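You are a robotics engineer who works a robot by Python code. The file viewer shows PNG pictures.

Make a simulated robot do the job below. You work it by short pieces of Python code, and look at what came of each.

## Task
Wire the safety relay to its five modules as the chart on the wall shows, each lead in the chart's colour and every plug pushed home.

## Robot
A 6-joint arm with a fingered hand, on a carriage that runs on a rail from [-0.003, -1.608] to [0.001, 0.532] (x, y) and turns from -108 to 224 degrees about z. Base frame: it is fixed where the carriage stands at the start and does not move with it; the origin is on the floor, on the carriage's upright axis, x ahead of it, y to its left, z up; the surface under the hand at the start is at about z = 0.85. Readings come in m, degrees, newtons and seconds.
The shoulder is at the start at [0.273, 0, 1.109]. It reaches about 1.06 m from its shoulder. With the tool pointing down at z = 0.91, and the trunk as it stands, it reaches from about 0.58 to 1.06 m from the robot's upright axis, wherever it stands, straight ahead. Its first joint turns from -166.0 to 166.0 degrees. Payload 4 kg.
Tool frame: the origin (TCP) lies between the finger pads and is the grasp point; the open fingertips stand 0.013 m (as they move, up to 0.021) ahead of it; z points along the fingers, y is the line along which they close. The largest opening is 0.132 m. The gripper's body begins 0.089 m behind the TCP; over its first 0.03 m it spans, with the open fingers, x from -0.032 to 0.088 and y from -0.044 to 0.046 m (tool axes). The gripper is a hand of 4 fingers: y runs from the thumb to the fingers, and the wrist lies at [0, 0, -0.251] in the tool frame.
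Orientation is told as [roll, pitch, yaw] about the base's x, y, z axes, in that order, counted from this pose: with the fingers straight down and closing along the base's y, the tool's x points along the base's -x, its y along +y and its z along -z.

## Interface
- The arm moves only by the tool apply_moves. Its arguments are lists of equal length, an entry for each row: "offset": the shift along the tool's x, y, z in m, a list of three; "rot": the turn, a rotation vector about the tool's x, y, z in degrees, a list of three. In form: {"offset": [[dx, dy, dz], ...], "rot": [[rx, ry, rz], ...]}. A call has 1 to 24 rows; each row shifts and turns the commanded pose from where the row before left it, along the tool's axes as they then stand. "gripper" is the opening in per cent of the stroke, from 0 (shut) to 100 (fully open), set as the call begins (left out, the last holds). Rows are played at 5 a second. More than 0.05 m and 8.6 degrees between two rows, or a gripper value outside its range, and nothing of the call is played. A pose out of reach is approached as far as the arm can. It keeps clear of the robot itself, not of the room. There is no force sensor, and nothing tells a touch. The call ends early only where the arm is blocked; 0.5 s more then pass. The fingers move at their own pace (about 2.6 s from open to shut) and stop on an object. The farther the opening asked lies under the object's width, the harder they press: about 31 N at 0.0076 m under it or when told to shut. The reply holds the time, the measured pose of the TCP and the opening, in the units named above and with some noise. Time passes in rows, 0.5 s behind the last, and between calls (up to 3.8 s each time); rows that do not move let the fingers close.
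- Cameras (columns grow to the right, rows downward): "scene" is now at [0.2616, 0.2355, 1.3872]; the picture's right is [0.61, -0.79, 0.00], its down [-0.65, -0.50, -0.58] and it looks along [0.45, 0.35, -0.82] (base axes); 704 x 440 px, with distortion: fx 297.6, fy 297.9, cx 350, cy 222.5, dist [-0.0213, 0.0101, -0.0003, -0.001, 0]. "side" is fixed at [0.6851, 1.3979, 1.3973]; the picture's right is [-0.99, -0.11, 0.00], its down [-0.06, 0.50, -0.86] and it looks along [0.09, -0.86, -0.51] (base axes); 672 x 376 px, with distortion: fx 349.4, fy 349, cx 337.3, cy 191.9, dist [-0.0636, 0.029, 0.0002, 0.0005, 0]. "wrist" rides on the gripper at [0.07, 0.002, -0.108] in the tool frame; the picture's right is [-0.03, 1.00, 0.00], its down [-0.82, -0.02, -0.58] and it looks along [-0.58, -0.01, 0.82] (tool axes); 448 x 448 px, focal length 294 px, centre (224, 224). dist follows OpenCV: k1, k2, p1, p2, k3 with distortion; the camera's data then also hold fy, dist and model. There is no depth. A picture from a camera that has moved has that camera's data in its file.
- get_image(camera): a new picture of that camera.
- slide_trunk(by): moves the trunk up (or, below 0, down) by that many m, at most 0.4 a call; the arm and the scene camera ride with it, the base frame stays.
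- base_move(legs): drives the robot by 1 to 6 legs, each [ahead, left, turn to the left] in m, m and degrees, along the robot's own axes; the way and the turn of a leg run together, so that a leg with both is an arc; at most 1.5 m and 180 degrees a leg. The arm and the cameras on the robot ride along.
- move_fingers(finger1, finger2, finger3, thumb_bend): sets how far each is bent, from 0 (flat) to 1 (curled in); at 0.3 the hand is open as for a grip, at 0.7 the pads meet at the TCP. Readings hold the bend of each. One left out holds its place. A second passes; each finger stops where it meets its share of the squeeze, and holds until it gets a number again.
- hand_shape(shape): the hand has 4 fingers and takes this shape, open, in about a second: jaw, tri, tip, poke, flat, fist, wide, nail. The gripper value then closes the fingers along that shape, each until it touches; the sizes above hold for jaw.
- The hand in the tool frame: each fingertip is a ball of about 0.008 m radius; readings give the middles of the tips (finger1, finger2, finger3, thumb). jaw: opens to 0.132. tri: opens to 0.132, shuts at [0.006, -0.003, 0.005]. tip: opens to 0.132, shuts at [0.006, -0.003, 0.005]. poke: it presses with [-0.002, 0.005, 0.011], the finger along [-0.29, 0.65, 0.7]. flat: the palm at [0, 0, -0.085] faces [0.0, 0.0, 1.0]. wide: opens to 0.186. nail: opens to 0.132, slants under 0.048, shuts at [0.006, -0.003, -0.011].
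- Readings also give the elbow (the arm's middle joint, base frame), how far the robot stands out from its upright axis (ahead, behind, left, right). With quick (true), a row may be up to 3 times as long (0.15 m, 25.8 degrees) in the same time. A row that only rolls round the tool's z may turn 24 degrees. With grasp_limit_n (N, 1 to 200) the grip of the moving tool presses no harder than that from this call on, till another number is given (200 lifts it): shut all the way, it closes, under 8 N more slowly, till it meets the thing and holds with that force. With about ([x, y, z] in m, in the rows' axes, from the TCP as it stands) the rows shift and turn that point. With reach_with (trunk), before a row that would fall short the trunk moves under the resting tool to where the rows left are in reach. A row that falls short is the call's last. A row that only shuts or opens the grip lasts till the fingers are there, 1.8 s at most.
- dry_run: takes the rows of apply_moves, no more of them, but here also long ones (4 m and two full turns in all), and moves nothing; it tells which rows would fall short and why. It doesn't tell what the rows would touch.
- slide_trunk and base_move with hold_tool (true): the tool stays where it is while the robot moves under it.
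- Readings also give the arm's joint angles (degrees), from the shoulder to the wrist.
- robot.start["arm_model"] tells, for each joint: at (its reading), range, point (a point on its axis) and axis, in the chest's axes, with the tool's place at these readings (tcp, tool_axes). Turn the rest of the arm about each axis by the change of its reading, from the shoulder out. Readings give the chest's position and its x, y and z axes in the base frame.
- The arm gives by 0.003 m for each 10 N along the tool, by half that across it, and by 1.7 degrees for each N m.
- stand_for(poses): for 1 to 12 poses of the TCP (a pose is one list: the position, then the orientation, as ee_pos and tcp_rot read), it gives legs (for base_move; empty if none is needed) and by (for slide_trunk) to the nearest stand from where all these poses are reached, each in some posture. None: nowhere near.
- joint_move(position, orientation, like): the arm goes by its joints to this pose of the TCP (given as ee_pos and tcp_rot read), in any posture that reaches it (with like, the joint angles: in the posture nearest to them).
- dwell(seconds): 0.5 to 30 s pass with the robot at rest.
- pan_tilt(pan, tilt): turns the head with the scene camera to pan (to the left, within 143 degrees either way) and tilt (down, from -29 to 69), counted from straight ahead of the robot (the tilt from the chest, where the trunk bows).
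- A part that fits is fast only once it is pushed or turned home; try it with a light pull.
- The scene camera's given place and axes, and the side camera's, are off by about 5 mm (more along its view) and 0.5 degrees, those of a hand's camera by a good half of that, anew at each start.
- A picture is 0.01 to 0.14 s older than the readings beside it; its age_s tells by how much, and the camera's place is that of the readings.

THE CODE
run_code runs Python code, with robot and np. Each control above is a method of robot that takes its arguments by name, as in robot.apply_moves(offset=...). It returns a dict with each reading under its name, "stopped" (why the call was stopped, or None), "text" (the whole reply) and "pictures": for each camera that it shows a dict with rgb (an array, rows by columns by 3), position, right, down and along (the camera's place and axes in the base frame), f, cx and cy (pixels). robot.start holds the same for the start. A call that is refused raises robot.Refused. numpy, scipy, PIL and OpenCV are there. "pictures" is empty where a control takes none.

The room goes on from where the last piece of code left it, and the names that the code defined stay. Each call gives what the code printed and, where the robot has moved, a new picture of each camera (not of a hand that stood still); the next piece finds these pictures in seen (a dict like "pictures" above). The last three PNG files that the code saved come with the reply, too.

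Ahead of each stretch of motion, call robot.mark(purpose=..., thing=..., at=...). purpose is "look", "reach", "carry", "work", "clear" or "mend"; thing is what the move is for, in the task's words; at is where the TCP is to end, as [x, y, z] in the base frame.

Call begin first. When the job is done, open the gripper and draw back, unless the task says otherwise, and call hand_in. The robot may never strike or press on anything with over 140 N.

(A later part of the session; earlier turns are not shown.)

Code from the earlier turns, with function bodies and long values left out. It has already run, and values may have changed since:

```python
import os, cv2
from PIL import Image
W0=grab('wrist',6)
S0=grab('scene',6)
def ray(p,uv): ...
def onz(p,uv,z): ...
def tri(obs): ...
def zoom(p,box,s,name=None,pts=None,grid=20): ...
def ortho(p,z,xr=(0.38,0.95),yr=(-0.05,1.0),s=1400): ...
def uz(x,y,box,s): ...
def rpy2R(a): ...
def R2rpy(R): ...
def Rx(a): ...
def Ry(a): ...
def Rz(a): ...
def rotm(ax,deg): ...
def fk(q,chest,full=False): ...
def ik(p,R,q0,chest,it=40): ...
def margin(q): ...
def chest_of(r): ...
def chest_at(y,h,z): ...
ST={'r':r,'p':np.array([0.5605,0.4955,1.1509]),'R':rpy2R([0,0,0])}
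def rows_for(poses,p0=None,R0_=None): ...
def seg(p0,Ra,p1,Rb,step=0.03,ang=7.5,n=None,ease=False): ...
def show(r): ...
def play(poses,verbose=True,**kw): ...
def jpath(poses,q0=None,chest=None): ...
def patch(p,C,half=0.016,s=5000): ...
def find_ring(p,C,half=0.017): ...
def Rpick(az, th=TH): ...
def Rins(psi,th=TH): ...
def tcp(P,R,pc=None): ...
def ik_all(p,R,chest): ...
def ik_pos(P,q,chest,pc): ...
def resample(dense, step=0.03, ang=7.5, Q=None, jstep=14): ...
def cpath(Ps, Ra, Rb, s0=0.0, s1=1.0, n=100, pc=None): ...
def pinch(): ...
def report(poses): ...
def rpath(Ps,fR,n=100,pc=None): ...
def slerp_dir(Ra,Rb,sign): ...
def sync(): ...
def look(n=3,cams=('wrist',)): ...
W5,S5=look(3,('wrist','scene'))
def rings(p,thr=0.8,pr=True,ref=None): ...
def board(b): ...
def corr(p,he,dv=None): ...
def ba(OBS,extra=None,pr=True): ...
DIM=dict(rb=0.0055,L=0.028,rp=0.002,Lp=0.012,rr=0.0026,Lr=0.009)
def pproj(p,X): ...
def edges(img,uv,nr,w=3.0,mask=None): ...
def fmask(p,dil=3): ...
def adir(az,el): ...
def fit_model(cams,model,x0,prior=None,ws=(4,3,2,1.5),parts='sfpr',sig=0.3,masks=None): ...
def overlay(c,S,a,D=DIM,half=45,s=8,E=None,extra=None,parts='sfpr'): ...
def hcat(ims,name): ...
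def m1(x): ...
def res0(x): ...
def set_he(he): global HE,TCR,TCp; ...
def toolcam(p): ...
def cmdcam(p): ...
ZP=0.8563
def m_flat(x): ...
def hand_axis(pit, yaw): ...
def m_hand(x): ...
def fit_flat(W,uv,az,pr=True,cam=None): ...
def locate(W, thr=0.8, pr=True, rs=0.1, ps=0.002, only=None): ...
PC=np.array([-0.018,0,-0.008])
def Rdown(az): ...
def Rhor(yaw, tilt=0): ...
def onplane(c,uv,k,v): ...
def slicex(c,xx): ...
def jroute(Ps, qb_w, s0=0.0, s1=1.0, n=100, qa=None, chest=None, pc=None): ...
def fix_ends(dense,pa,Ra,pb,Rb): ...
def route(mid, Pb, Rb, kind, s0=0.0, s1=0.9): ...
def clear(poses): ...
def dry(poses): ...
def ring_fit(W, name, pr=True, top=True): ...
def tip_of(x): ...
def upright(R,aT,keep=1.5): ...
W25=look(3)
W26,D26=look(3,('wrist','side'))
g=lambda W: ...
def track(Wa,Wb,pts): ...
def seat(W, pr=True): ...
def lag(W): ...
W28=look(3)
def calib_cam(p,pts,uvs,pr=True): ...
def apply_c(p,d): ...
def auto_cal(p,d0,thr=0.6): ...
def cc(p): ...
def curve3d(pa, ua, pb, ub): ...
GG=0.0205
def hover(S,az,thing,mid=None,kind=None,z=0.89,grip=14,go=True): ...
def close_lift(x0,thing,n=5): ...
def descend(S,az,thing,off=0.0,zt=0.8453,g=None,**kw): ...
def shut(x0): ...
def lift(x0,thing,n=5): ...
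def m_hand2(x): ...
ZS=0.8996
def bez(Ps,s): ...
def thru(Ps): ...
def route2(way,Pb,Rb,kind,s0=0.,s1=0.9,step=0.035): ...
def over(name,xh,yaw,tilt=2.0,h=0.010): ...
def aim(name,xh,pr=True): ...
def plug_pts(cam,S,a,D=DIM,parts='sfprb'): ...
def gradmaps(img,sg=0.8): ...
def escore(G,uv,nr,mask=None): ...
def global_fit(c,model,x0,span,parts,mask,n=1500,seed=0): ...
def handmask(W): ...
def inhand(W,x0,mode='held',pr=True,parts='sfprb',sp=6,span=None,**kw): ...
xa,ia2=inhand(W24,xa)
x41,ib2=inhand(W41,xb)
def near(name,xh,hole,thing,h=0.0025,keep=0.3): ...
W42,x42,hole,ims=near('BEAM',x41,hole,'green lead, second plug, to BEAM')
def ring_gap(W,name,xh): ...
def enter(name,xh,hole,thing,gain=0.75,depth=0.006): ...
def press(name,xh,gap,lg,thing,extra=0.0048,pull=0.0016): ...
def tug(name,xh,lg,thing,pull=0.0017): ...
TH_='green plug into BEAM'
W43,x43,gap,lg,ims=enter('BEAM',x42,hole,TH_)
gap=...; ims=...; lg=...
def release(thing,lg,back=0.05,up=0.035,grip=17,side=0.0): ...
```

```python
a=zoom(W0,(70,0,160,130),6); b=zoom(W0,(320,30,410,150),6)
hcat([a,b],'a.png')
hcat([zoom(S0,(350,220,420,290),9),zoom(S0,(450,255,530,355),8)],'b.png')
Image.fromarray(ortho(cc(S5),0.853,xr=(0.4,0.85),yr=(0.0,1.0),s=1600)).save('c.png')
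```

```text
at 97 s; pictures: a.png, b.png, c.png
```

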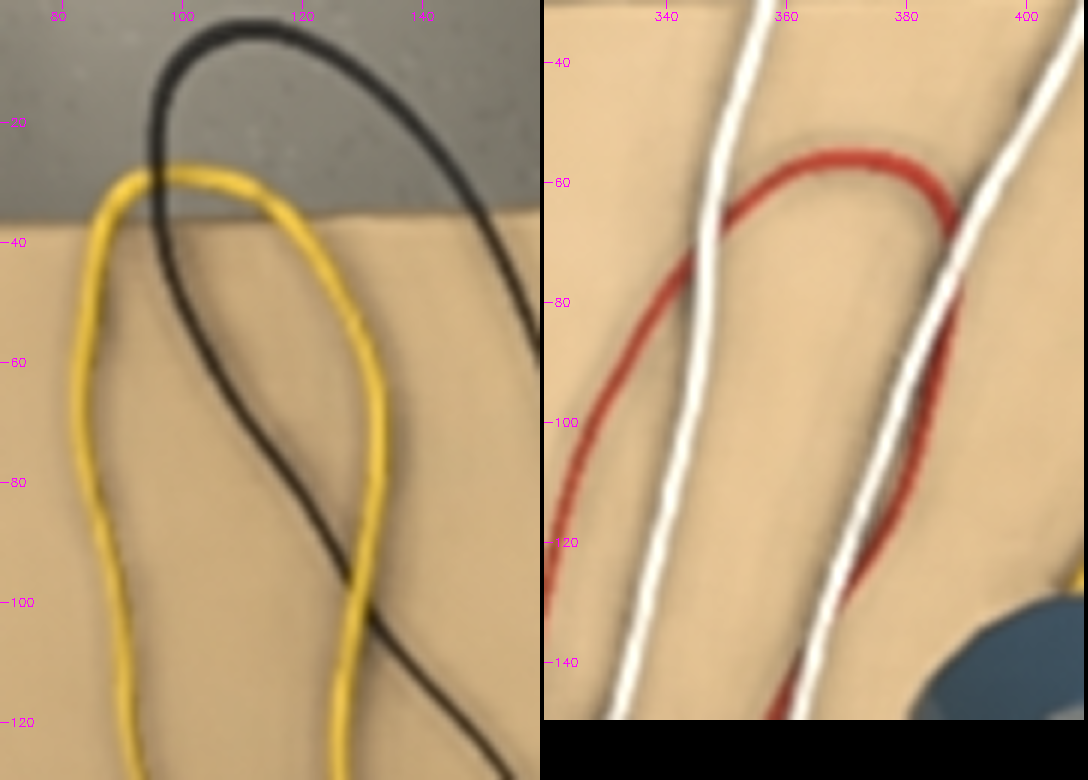

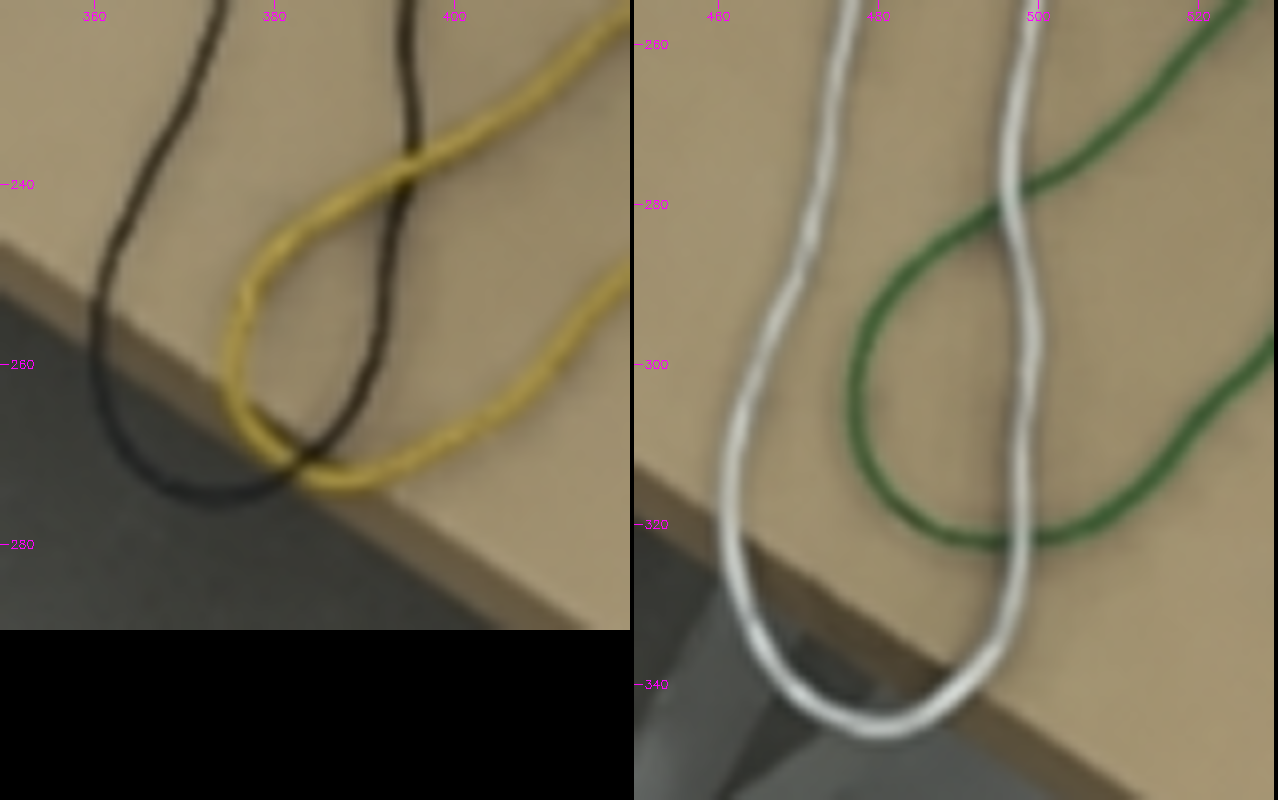

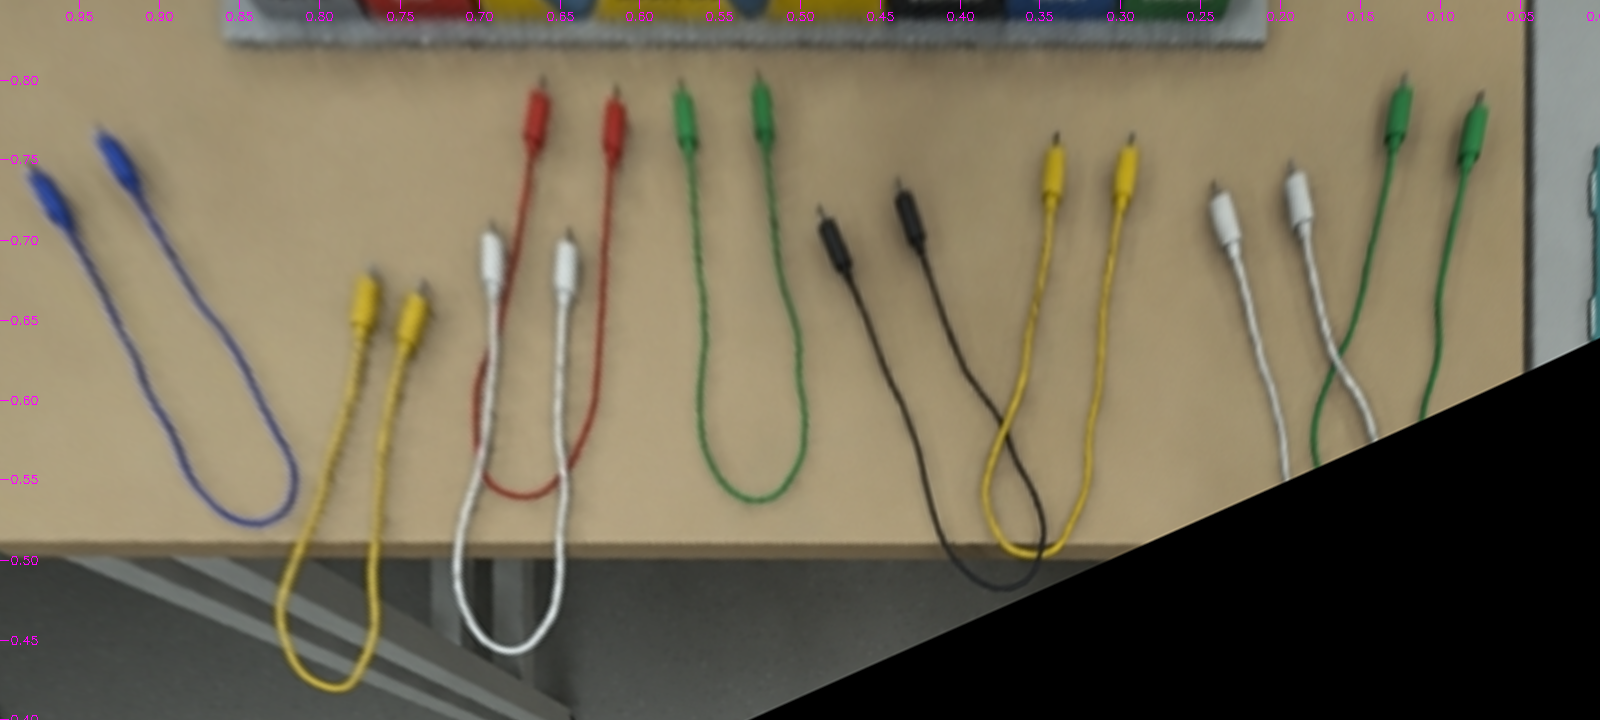

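```python
def fit_flat(W,uv,az,pr=True,cam=None,span=(6,6,9)):
    c=cam or cmdcam(W); Sg=onz(c,uv,ZP)[0]; mask=handmask(W); m=lambda x:m_flat(x)+(DIM,)
    xs,sc=global_fit(c,m,np.r_[Sg[:2]*1e3,az],span,'sfprb',mask,n=1500)
    x,sd,rms,E=fit_model([c],m_flat,xs,ws=(1.5,1.25),parts='sfprb',masks=[mask]); S,a=m_flat(x)
    if pr: print('flat',x.round(2),'rms',round(rms,2),'score',round(sc,2))
    return S,x[2],overlay(c,S,a,E=E[0],half=55,s=6,parts='sfprb')
DIM['rb']=0.0058
def hover(S,az,thing,way=None,kind=None,z=0.89,grip=14,go=True,s0=0.,s1=0.85):
    Pg=np.array(S)-GG*adir(az,0); Pb=np.r_[Pg[:2],z]; Rb=Rdown(az)
    poses,sol=route2(way,Pb,Rb,kind or 'pos',s0,s1)
    report(poses); clear(poses)
    if not go: return poses
    robot.mark(purpose='reach', thing=thing, at=poses[-1][0].tolist())
    play(poses,**({'gripper':grip} if grip is not None else {}))
    W=look(3); c=cmdcam(W); S2,az2,im=fit_flat(W,pproj(c,np.r_[S[:2],ZP][None])[0],az)
    hcat([im,zoom(W,(40,40,410,390),1.9)],'a.png'); return W,S2,az2
W47,S,az=hover([0.7053,0.483,ZP],22.5,'black lead, first plug',way=[[0.82,0.61,0.985],[0.72,0.51,0.96]])
D47,S47=look(2,('side','scene')); zoom(S47,(290,150,560,340),5,'b.png')
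```

```text
24 rows; max ik err 0.0 min margin 26.9 min|j6| 28.6 max dq [2. 2. 0. 3. 8. 4. 2.] q end [-34.  33.   0. 119.  -0.  29. -79.]
  wrist x 0.608 0.683 z min 1.014 j1 min -52.0
  clearance mm [ 22  29  36  43  49  81  86 113 114 115 116 116 116 116 114 111 107 102  95  89  82  68  46  35] x max 0.894
t 102.7 stopped None pos [0.6697 0.4665 0.8828] err mm [-0.  -1.8  0.8] rot err [-0.2 -0.3 -0. ] w 0.0181 bend [0.7, 0.7, 0.7, 0.54]
   tips [[0.0177, 0.0166, -0.011], [-0.0184, 0.0178, -0.0105], [-0.0187, -0.0167, -0.011], [0.0185, -0.0167, -0.011]] q [-33.7, 32.6, 0.0, 118.8, -0.6, 28.6, -78.1] chest [0.2728, 0.2015, 1.1096]
flat [704.74 483.89  22.8 ] rms 0.42 score 4.43
at 103 s; pictures: scene, wrist, side, a.png, b.png
```

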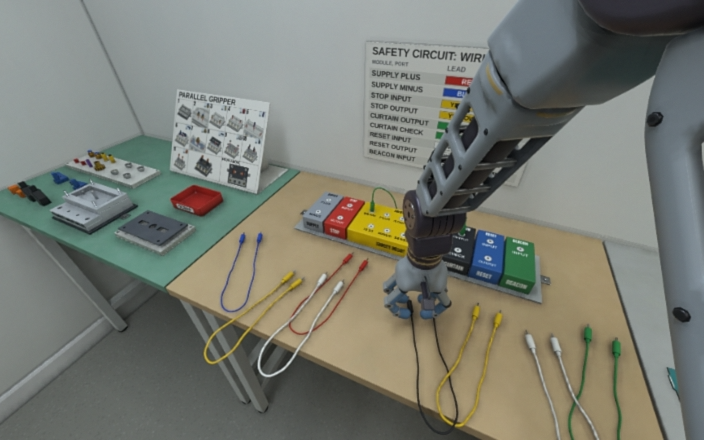

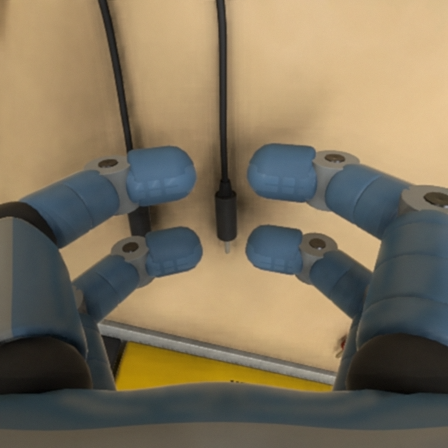

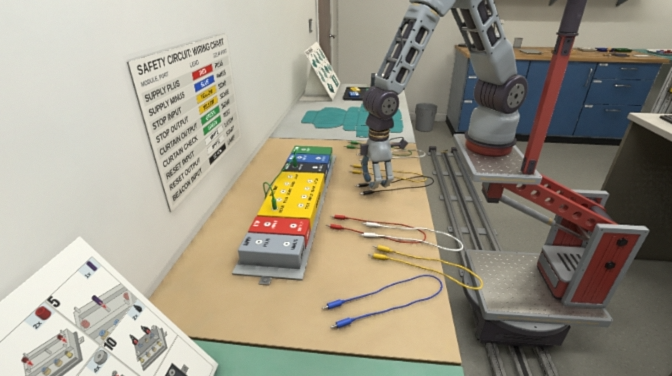

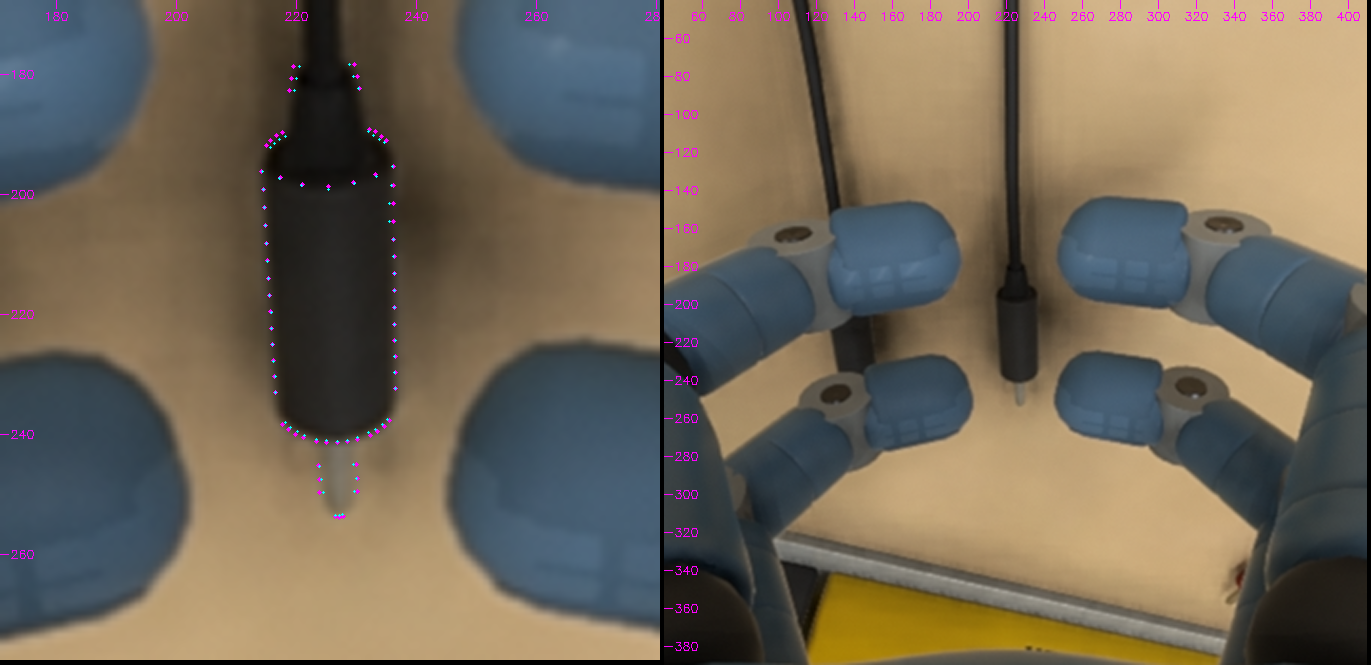

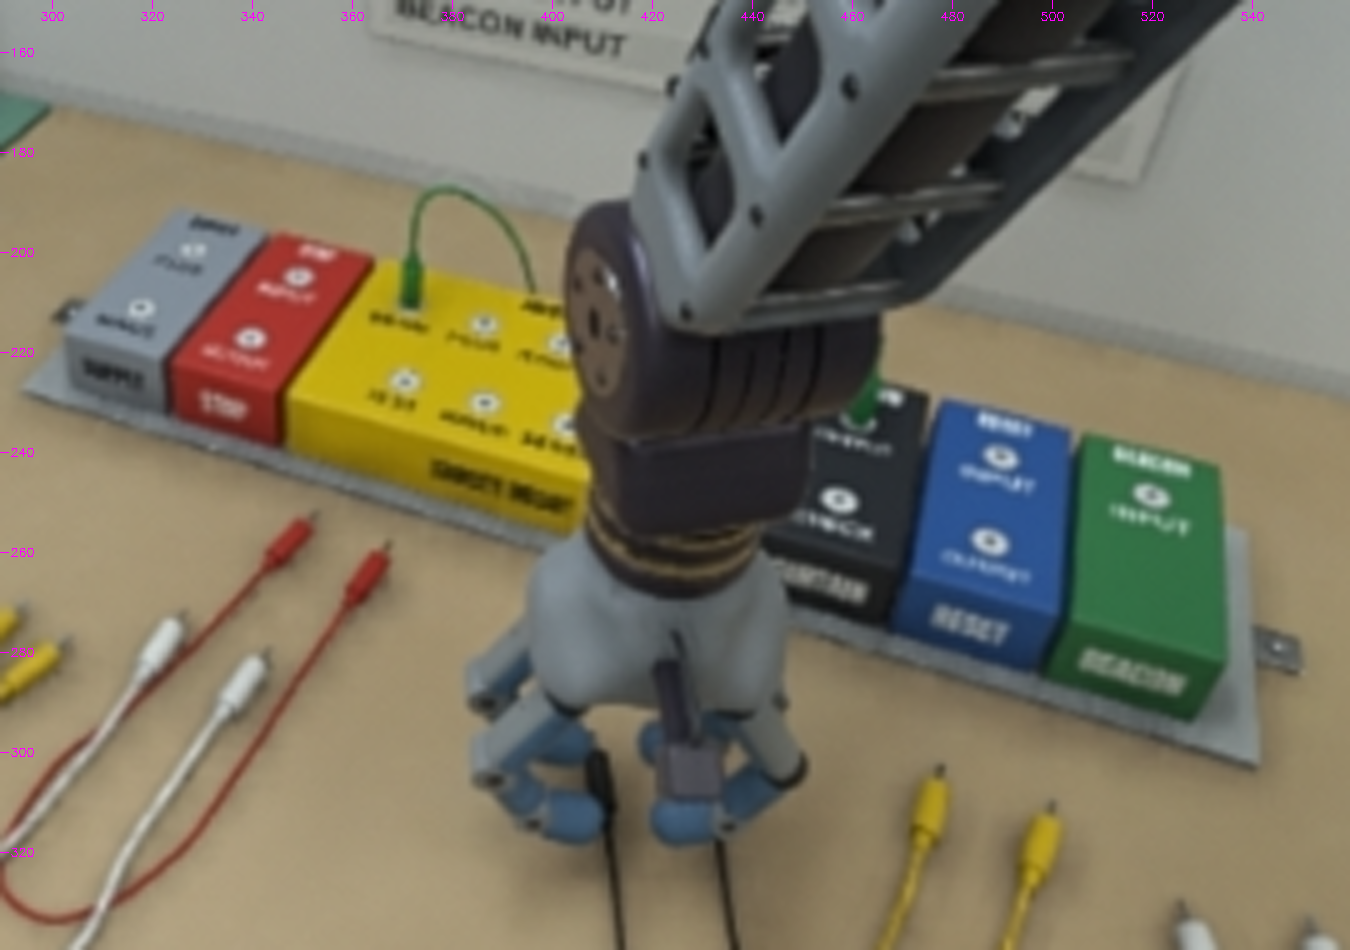

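```python
def descend(S,az,thing,off=0.0,zt=0.8453,g=None,**kw):
    a=adir(az,0); lat=np.array([-a[1],a[0],0]); Pg=S-(g or GG)*a+off*lat; Pg[2]=zt+0.008
    P0_=pinch()
    poses=resample(cpath([P0_,np.r_[Pg[:2],P0_[2]-0.002],np.r_[Pg[:2],min(0.872,P0_[2]-0.003)],Pg],ST['R'],Rdown(az),0,0.5),step=0.009)
    robot.mark(purpose='reach', thing=thing, at=poses[-1][0].tolist())
    play(poses,**kw); W=look(2); lg=lag(W)
    x,im=inhand(W,[(g or GG)*1e3,-off*1e3,-1.3,-90,0],'table'); return W,x,im,lg
def grasp(S,az,thing,off=0.0,n=5,**kw):
    W,x,im,lg=descend(S,az,thing,off,**kw); ims=[im]; ok=False
    if abs(x[1])<2.3 and lg[2]<4.5:
        W,x,im,gap=shut(x); ims.append(im)
        if 0.021<gap<0.029:
            W,x,im,gap=lift(x,thing,n); ims.append(im); ok=gap>0.02
    hcat(ims,'a.png'); print('held' if ok else 'NOT held'); return W,x,ok
W48,xh,ok=grasp(S,az,'black lead, first plug',off=0.0007)
```

```text
t 104.2 stopped None pos [0.6679 0.4683 0.8462] err mm [-1.1 -1.3  0.9] rot err [-0.2 -0.3 -0.3] w 0.0185 bend [0.7, 0.7, 0.7, 0.54]
   tips [[0.0177, 0.0166, -0.011], [-0.0184, 0.0178, -0.0105], [-0.0187, -0.0167, -0.011], [0.0185, -0.0167, -0.011]] q [-34.0, 36.9, 0.0, 118.9, -0.8, 24.2, -77.7] chest [0.2727, 0.2015, 1.1096]
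lag mm [-1.  -0.9  1. ]
in hand g,y,h,pitch,yaw,r [ 21.96  -1.56  -1.27 -90.07   0.07   5.79] rms 0.24 score 4.42 tip [-53.96  -1.52  -9.31]
t 105.3 stopped None pos [0.668  0.4681 0.8461] err mm [-1.  -1.5  0.8] rot err [-0.16 -0.39 -0.3 ] w 0.0067 bend [0.74, 0.72, 0.72, 0.6]
   tips [[0.0177, 0.009, -0.0114], [-0.0179, 0.0128, -0.01], [-0.0184, -0.0146, -0.0108], [0.0174, -0.0089, -0.0111]] q [-34.0, 36.9, 0.0, 118.9, -0.8, 24.1, -77.7] chest [0.2727, 0.2015, 1.1096]
in hand g,y,h,pitch,yaw,r [ 21.59  -0.12  -1.26 -89.83  -0.14   5.7 ] rms 0.27 score 3.93 tip [-53.59  -0.21  -9.16]
front gap 27.4
t 107.4 stopped None pos [0.6692 0.4692 0.8848] err mm [ 0.2 -0.4 -0.5] rot err [-0.2 -0.3 -0.3] w 0.0031 bend [0.75, 0.73, 0.73, 0.85]
   tips [[0.018, 0.0069, -0.0108], [-0.018, 0.0116, -0.0115], [-0.0179, -0.0118, -0.0111], [0.0175, -0.0067, -0.011]] q [-33.9, 32.3, 0.0, 118.7, -0.7, 29.0, -77.9] chest [0.2728, 0.2015, 1.1096]
in hand g,y,h,pitch,yaw,r [ 21.41  -0.2   -1.26 -88.93   0.53   5.67] rms 0.32 score 3.88 tip [-53.43   0.12  -8.6 ]
front gap 23.4
held
at 107 s; pictures: scene, wrist, side, a.png
```

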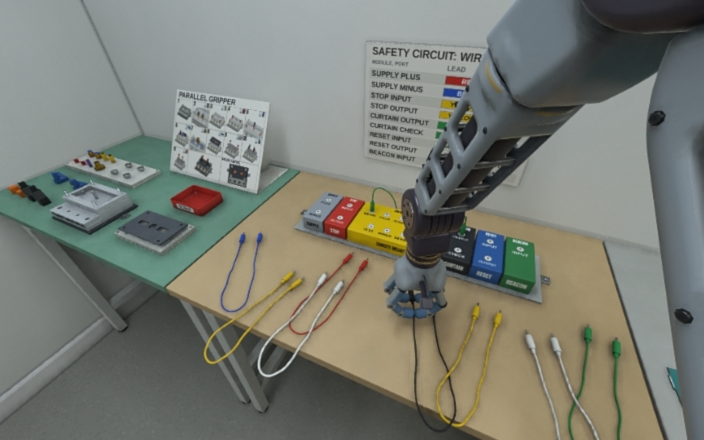

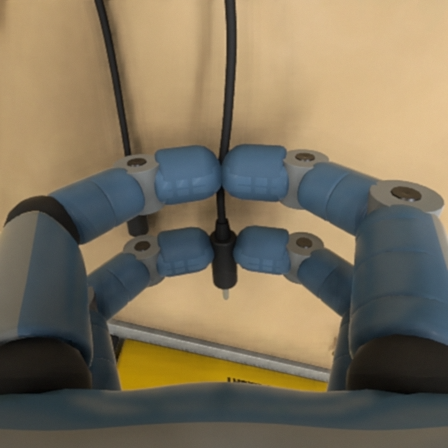

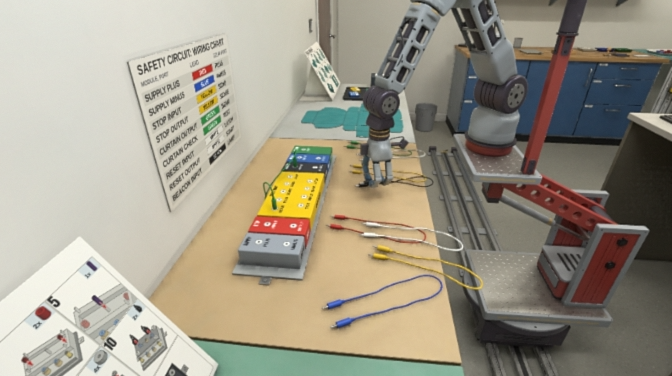

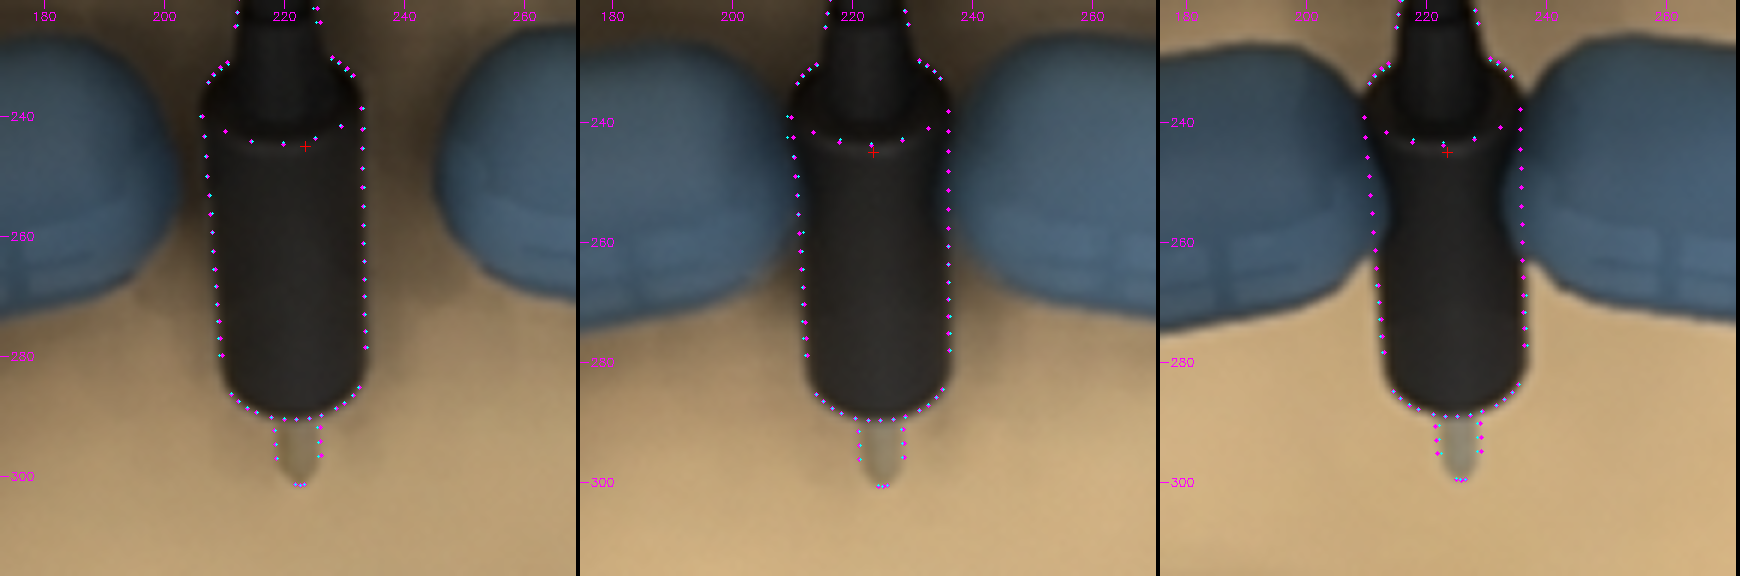

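```python
def jmove(way,Pb,wr,s0=0.,s1=1.0,step=0.033):
    dense,Q=jroute(thru([pinch()]+list(way)+[Pb]),wr,s0,s1)
    dense=fix_ends(dense,ST['p'],ST['R'],dense[-1][0],dense[-1][1])
    return resample(dense,Q=Q,ang=8.3,step=step)
poses=jmove([[0.675,0.455,1.02]],np.array([0.645,0.37,1.27]),[0,52,-15]); Q=report(poses); print(poses[-1][1].round(2)); dry(poses)
robot.mark(purpose='carry', thing='black lead, out from under the yellow one', at=poses[-1][0].tolist())
r=play(poses,grasp_limit_n=16)
W49,D49,S49=look(2,('wrist','side','scene'))
hcat([zoom(D49,(310,0,470,240),4),zoom(S49,(330,150,560,440),3.3)],'a.png')
```

```text
14 rows; max ik err 0.0 min margin 24.2 min|j6| 29.8 max dq [1. 4. 0. 1. 1. 2. 5.] q end [-27. -16.   0. 118.   0.  52. -15.]
  wrist x 0.539 0.666 z min 1.15 j1 min -34.0
[[-0.64  0.66  0.39]
 [ 0.76  0.62  0.2 ]
 [-0.11  0.42 -0.9 ]]
every row is in reach
t 110.6 stopped None pos [0.6371 0.3833 1.2615] err mm [ 0.6 -1.9  0.7] rot err [-0.27 -0.09  0.02] w 0.001 bend [0.75, 0.74, 0.74, 0.85]
   tips [[0.018, 0.0069, -0.0108], [-0.018, 0.0107, -0.0116], [-0.018, -0.011, -0.0123], [0.0189, -0.0071, -0.0105]] q [-26.4, -15.9, 0.0, 118.2, -0.1, 52.1, -15.2] chest [0.2727, 0.2015, 1.1095]
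at 111 s; pictures: scene, wrist, side, a.png
```

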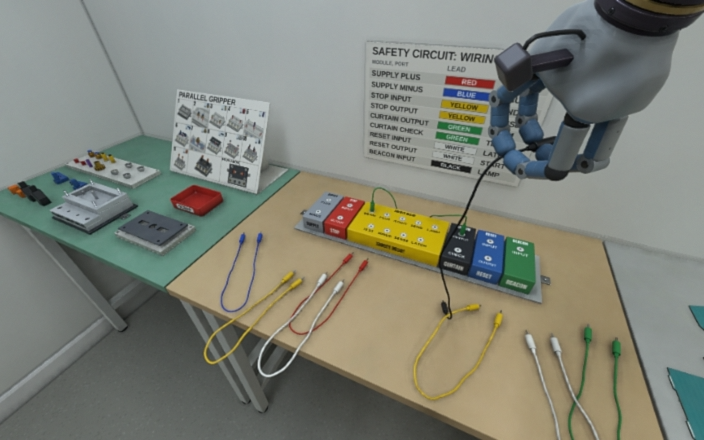

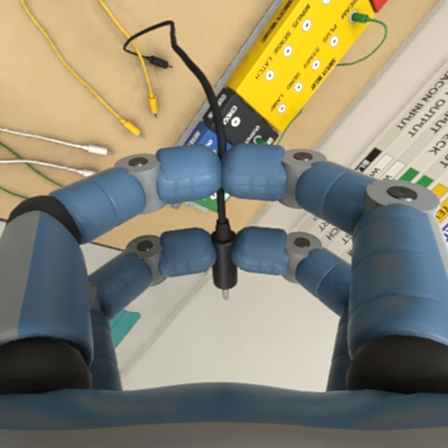

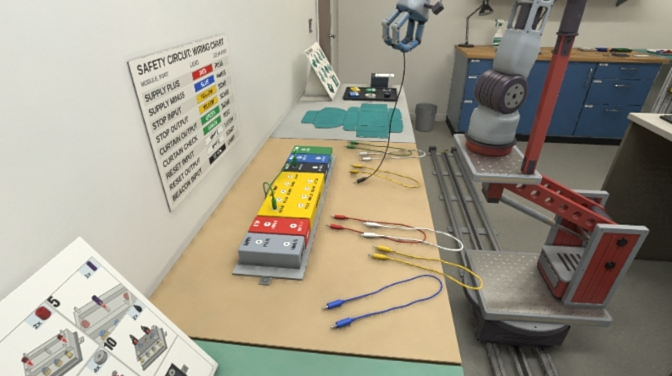

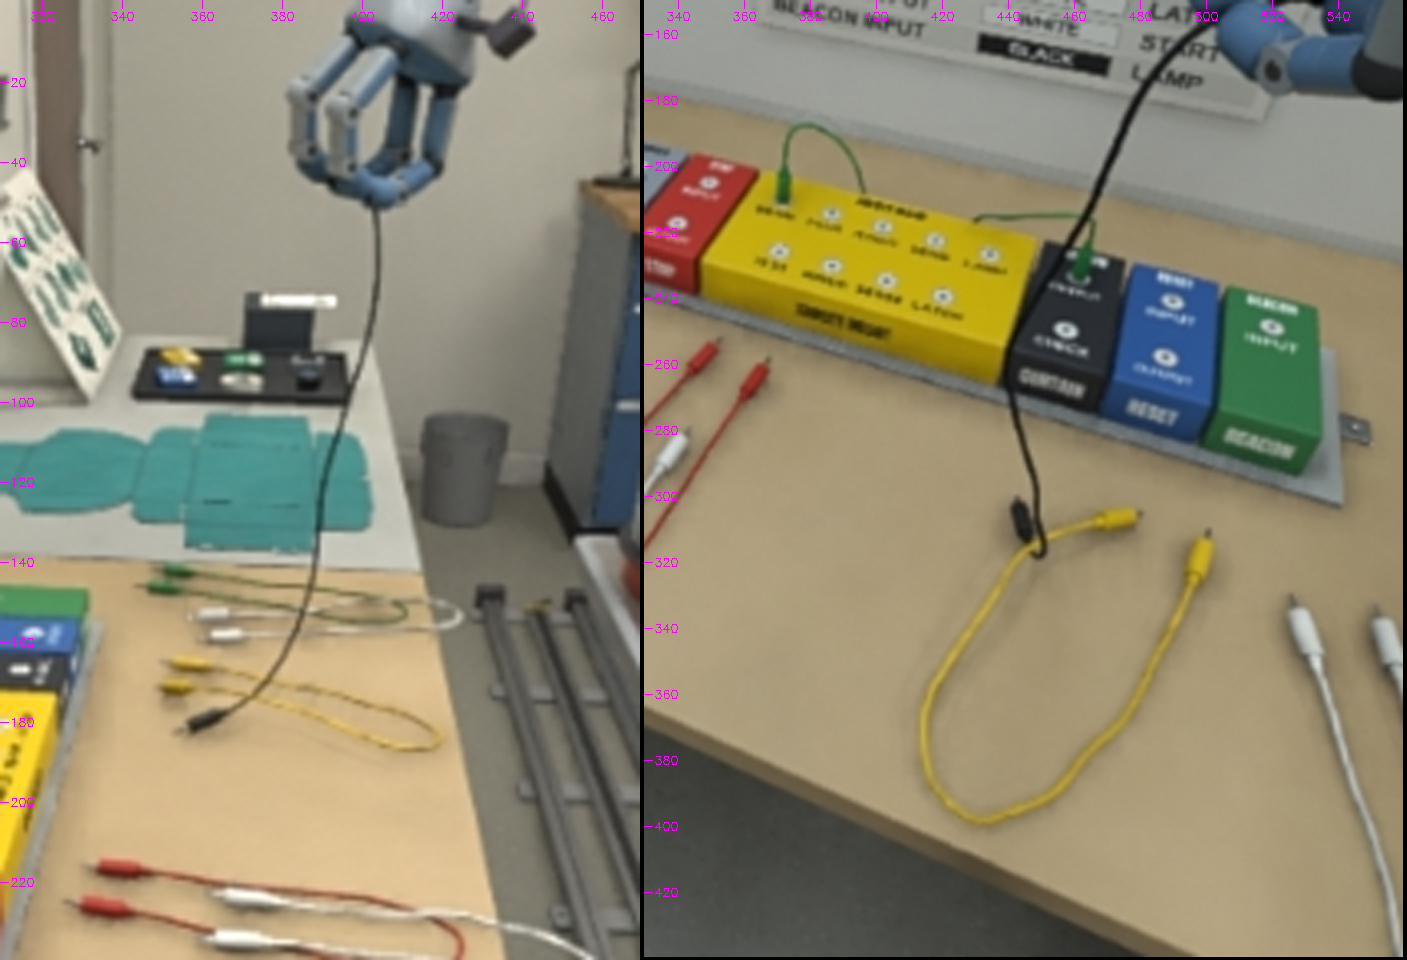

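```python
poses=jmove([],np.array([0.655,0.325,1.375]),[0,50,10],step=0.02); Q=report(poses); print(poses[-1][1].round(2))
robot.mark(purpose='carry', thing='black lead, out from under the yellow one', at=poses[-1][0].tolist())
r=play(poses)
W50,D50,S50=look(2,('wrist','side','scene'))
hcat([zoom(D50,(310,0,470,240),4),zoom(S50,(330,150,560,440),3.3)],'a.png')
```

```text
8 rows; max ik err 0.0 min margin 29.1 min|j6| 50.0 max dq [1. 1. 0. 1. 0. 0. 4.] q end [-20. -23.   0. 112.   0.  50.  10.]
  wrist x 0.502 0.536 z min 1.492 j1 min -26.0
[[-0.22  0.76  0.61]
 [ 0.97  0.1   0.23]
 [ 0.11  0.65 -0.76]]
t 112.7 stopped None pos [0.6552 0.3423 1.3712] err mm [-0.7 -2.   0.2] rot err [-0.23 -0.05 -0.04] w 0.0011 bend [0.75, 0.74, 0.74, 0.85]
   tips [[0.0183, 0.0068, -0.01], [-0.018, 0.0107, -0.0116], [-0.018, -0.011, -0.0123], [0.0189, -0.0071, -0.0105]] q [-20.1, -23.4, 0.0, 112.3, -0.1, 50.3, 9.8] chest [0.2727, 0.2015, 1.1096]
at 116 s; pictures: scene, wrist, side, a.png
```

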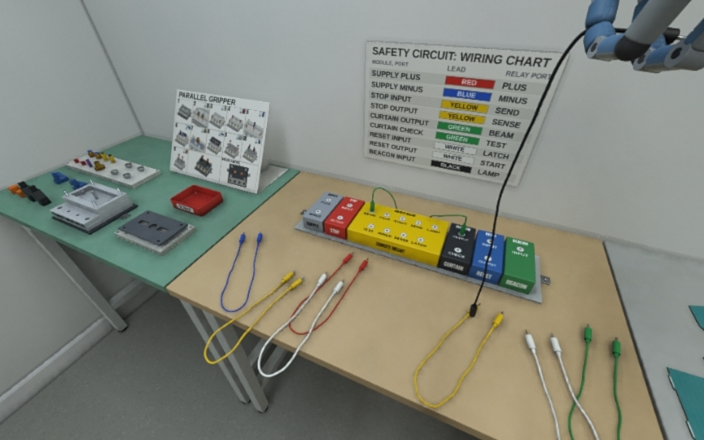

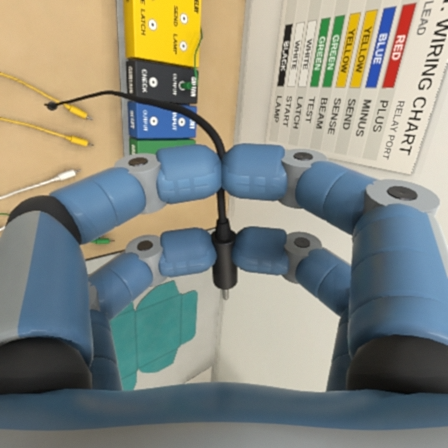

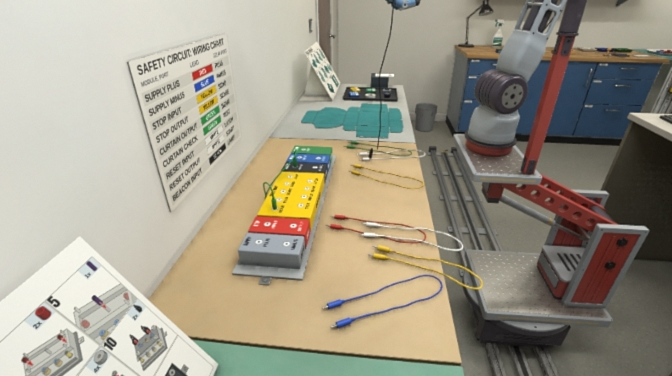

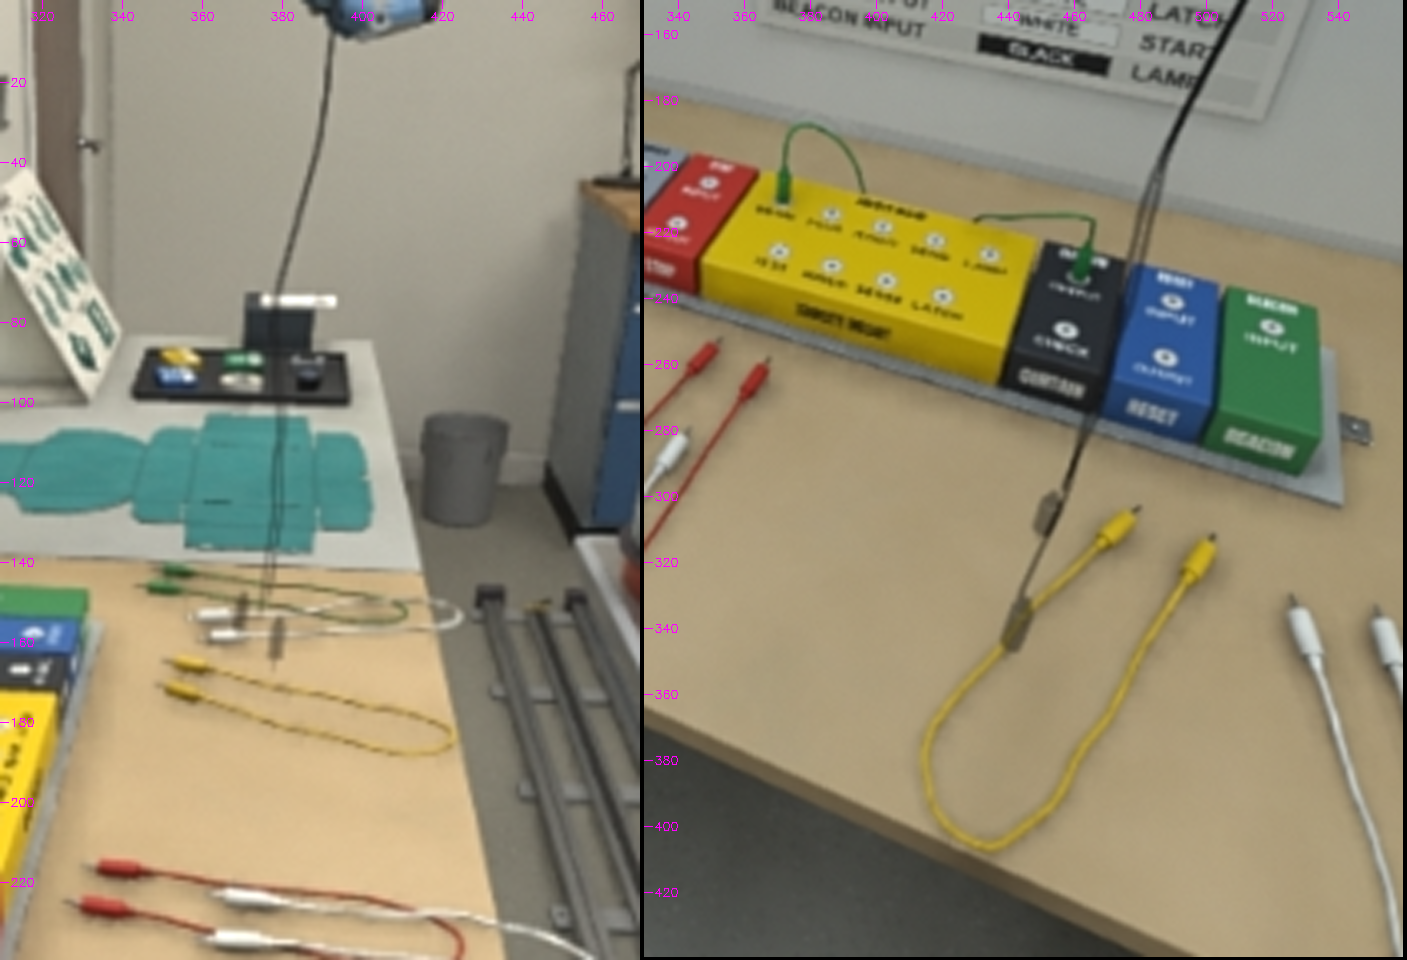

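```python
print(tri([(cc(dict(seen['scene'],cam='scene')),np.array([473,317.])),(cc(dict(seen['side'],cam='side')),np.array([371,160.]))]))
xh,_=inhand(W50,xh)
Pb,Rb=over('LAMP',xh,0,tilt=0.5,h=0.012)
poses,sol=route2([[0.652,0.40,1.375],[0.66,0.465,1.34],[0.73,0.482,1.22],[0.83,0.482,1.08],[0.905,0.48,0.99]],Pb,Rb,'neg',0.15,0.88,step=0.026); Q=report(poses); clear(poses); dry(poses)
print(np.array([p+R@PC for p,R in poses]).round(3)[::2], Q[::3].round(0))
```

```text
(array([0.6853, 0.3528, 0.9059]), [array([ 0.7, -1.1]), array([0.5, 0.6])])
in hand g,y,h,pitch,yaw,r [ 21.5   -0.01  -1.25 -89.17   0.13   5.67] rms 0.29 score 3.89 tip [-53.52   0.07  -8.74]
26 rows; max ik err 1e-05 min margin 14.5 min|j6| 2.8 max dq [3. 6. 0. 4. 2. 8. 4.] q end [-33.  54.   0. 111.  35. -76.  82.]
  wrist x 0.502 0.691 z min 0.971 j1 min -36.0
  clearance mm [502 504 503 499 488 471 450 428 406 385 364 344 322 299 277 254 232 184 137 117  96  75  54  34  18  10] x max 0.94
every row is in reach
[[0.654 0.336 1.376]
 [0.652 0.387 1.377]
 [0.654 0.436 1.362]
 [0.665 0.473 1.328]
 [0.689 0.485 1.284]
 [0.717 0.484 1.24 ]
 [0.745 0.481 1.198]
 [0.773 0.48  1.155]
 [0.804 0.481 1.113]
 [0.836 0.482 1.073]
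 [0.871 0.481 1.032]
 [0.904 0.48  0.991]
 [0.929 0.48  0.955]] [[-22. -23.   0. 112.   0.  50.  10.]
 [-31. -18.   0. 109.   0.  50.  10.]
 [-35. -16.   0. 117.   6.  30.  21.]
 [-34. -10.   0. 126.  12.   9.  33.]
 [-33.  -2.   0. 131.  18. -10.  44.]
 [-34.  10.   0. 133.  24. -31.  55.]
 [-35.  25.   0. 130.  31. -53.  68.]
 [-36.  44.   0. 120.  38. -75.  80.]
 [-34.  53.   0. 112.  35. -76.  82.]]
at 120 s; pictures: scene, wrist, side
```

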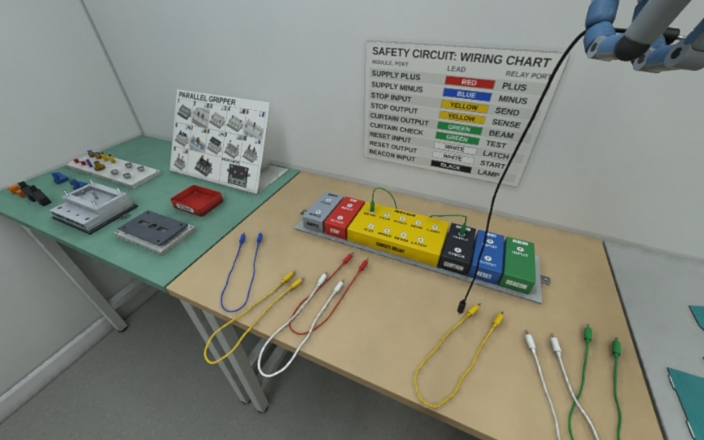

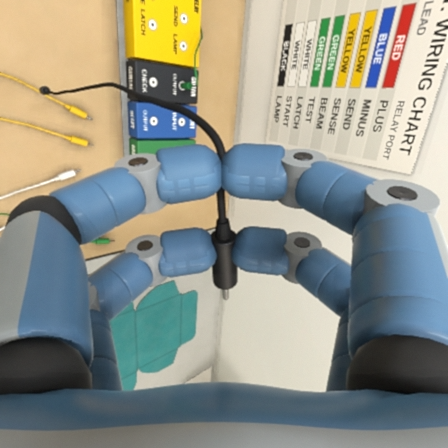

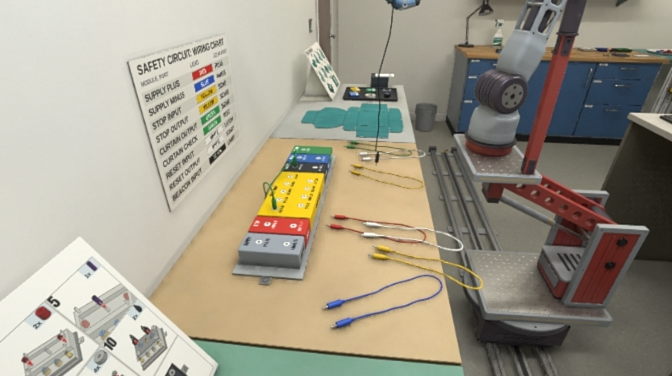

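```python
robot.mark(purpose='carry', thing='black lead, first plug, to LAMP', at=poses[-1][0].tolist())
r=play(poses)
W51,xh,hole,ims=aim('LAMP',xh); hcat(ims,'b.png')
D51,S51=look(2,('side','scene')); hcat([zoom(D51,(250,110,440,250),4.5),zoom(S51,(330,170,520,360),4)],'a.png')
```

```text
t 127.2 stopped None pos [0.942  0.4778 0.9651] err mm [-0.3 -2.1  0.2] rot err [0.08 0.06 0.  ] w 0.0009 bend [0.75, 0.74, 0.74, 0.85]
   tips [[0.0183, 0.0068, -0.01], [-0.0181, 0.0105, -0.0123], [-0.018, -0.011, -0.0123], [0.0189, -0.0071, -0.0105]] q [-33.2, 54.2, 0.0, 111.1, 34.5, -76.4, 81.9] chest [0.2727, 0.2015, 1.1096]
lag mm [ 0.2 -1.9  0.7]
in hand g,y,h,pitch,yaw,r [ 21.02  -0.17  -1.25 -87.45   0.36   5.67] rms 0.24 score 3.77 tip [-53.04   0.05  -7.69]
hole [0.9314 0.4812 0.8996] vs board [ 0.5  1.2 -2.6] ring by size z 0.898 hole-tip mm [ -2.03   1.21 -12.46] axis [ 0.021 -0.004 -1.   ]
at 127 s; pictures: scene, wrist, side, b.png, a.png
```

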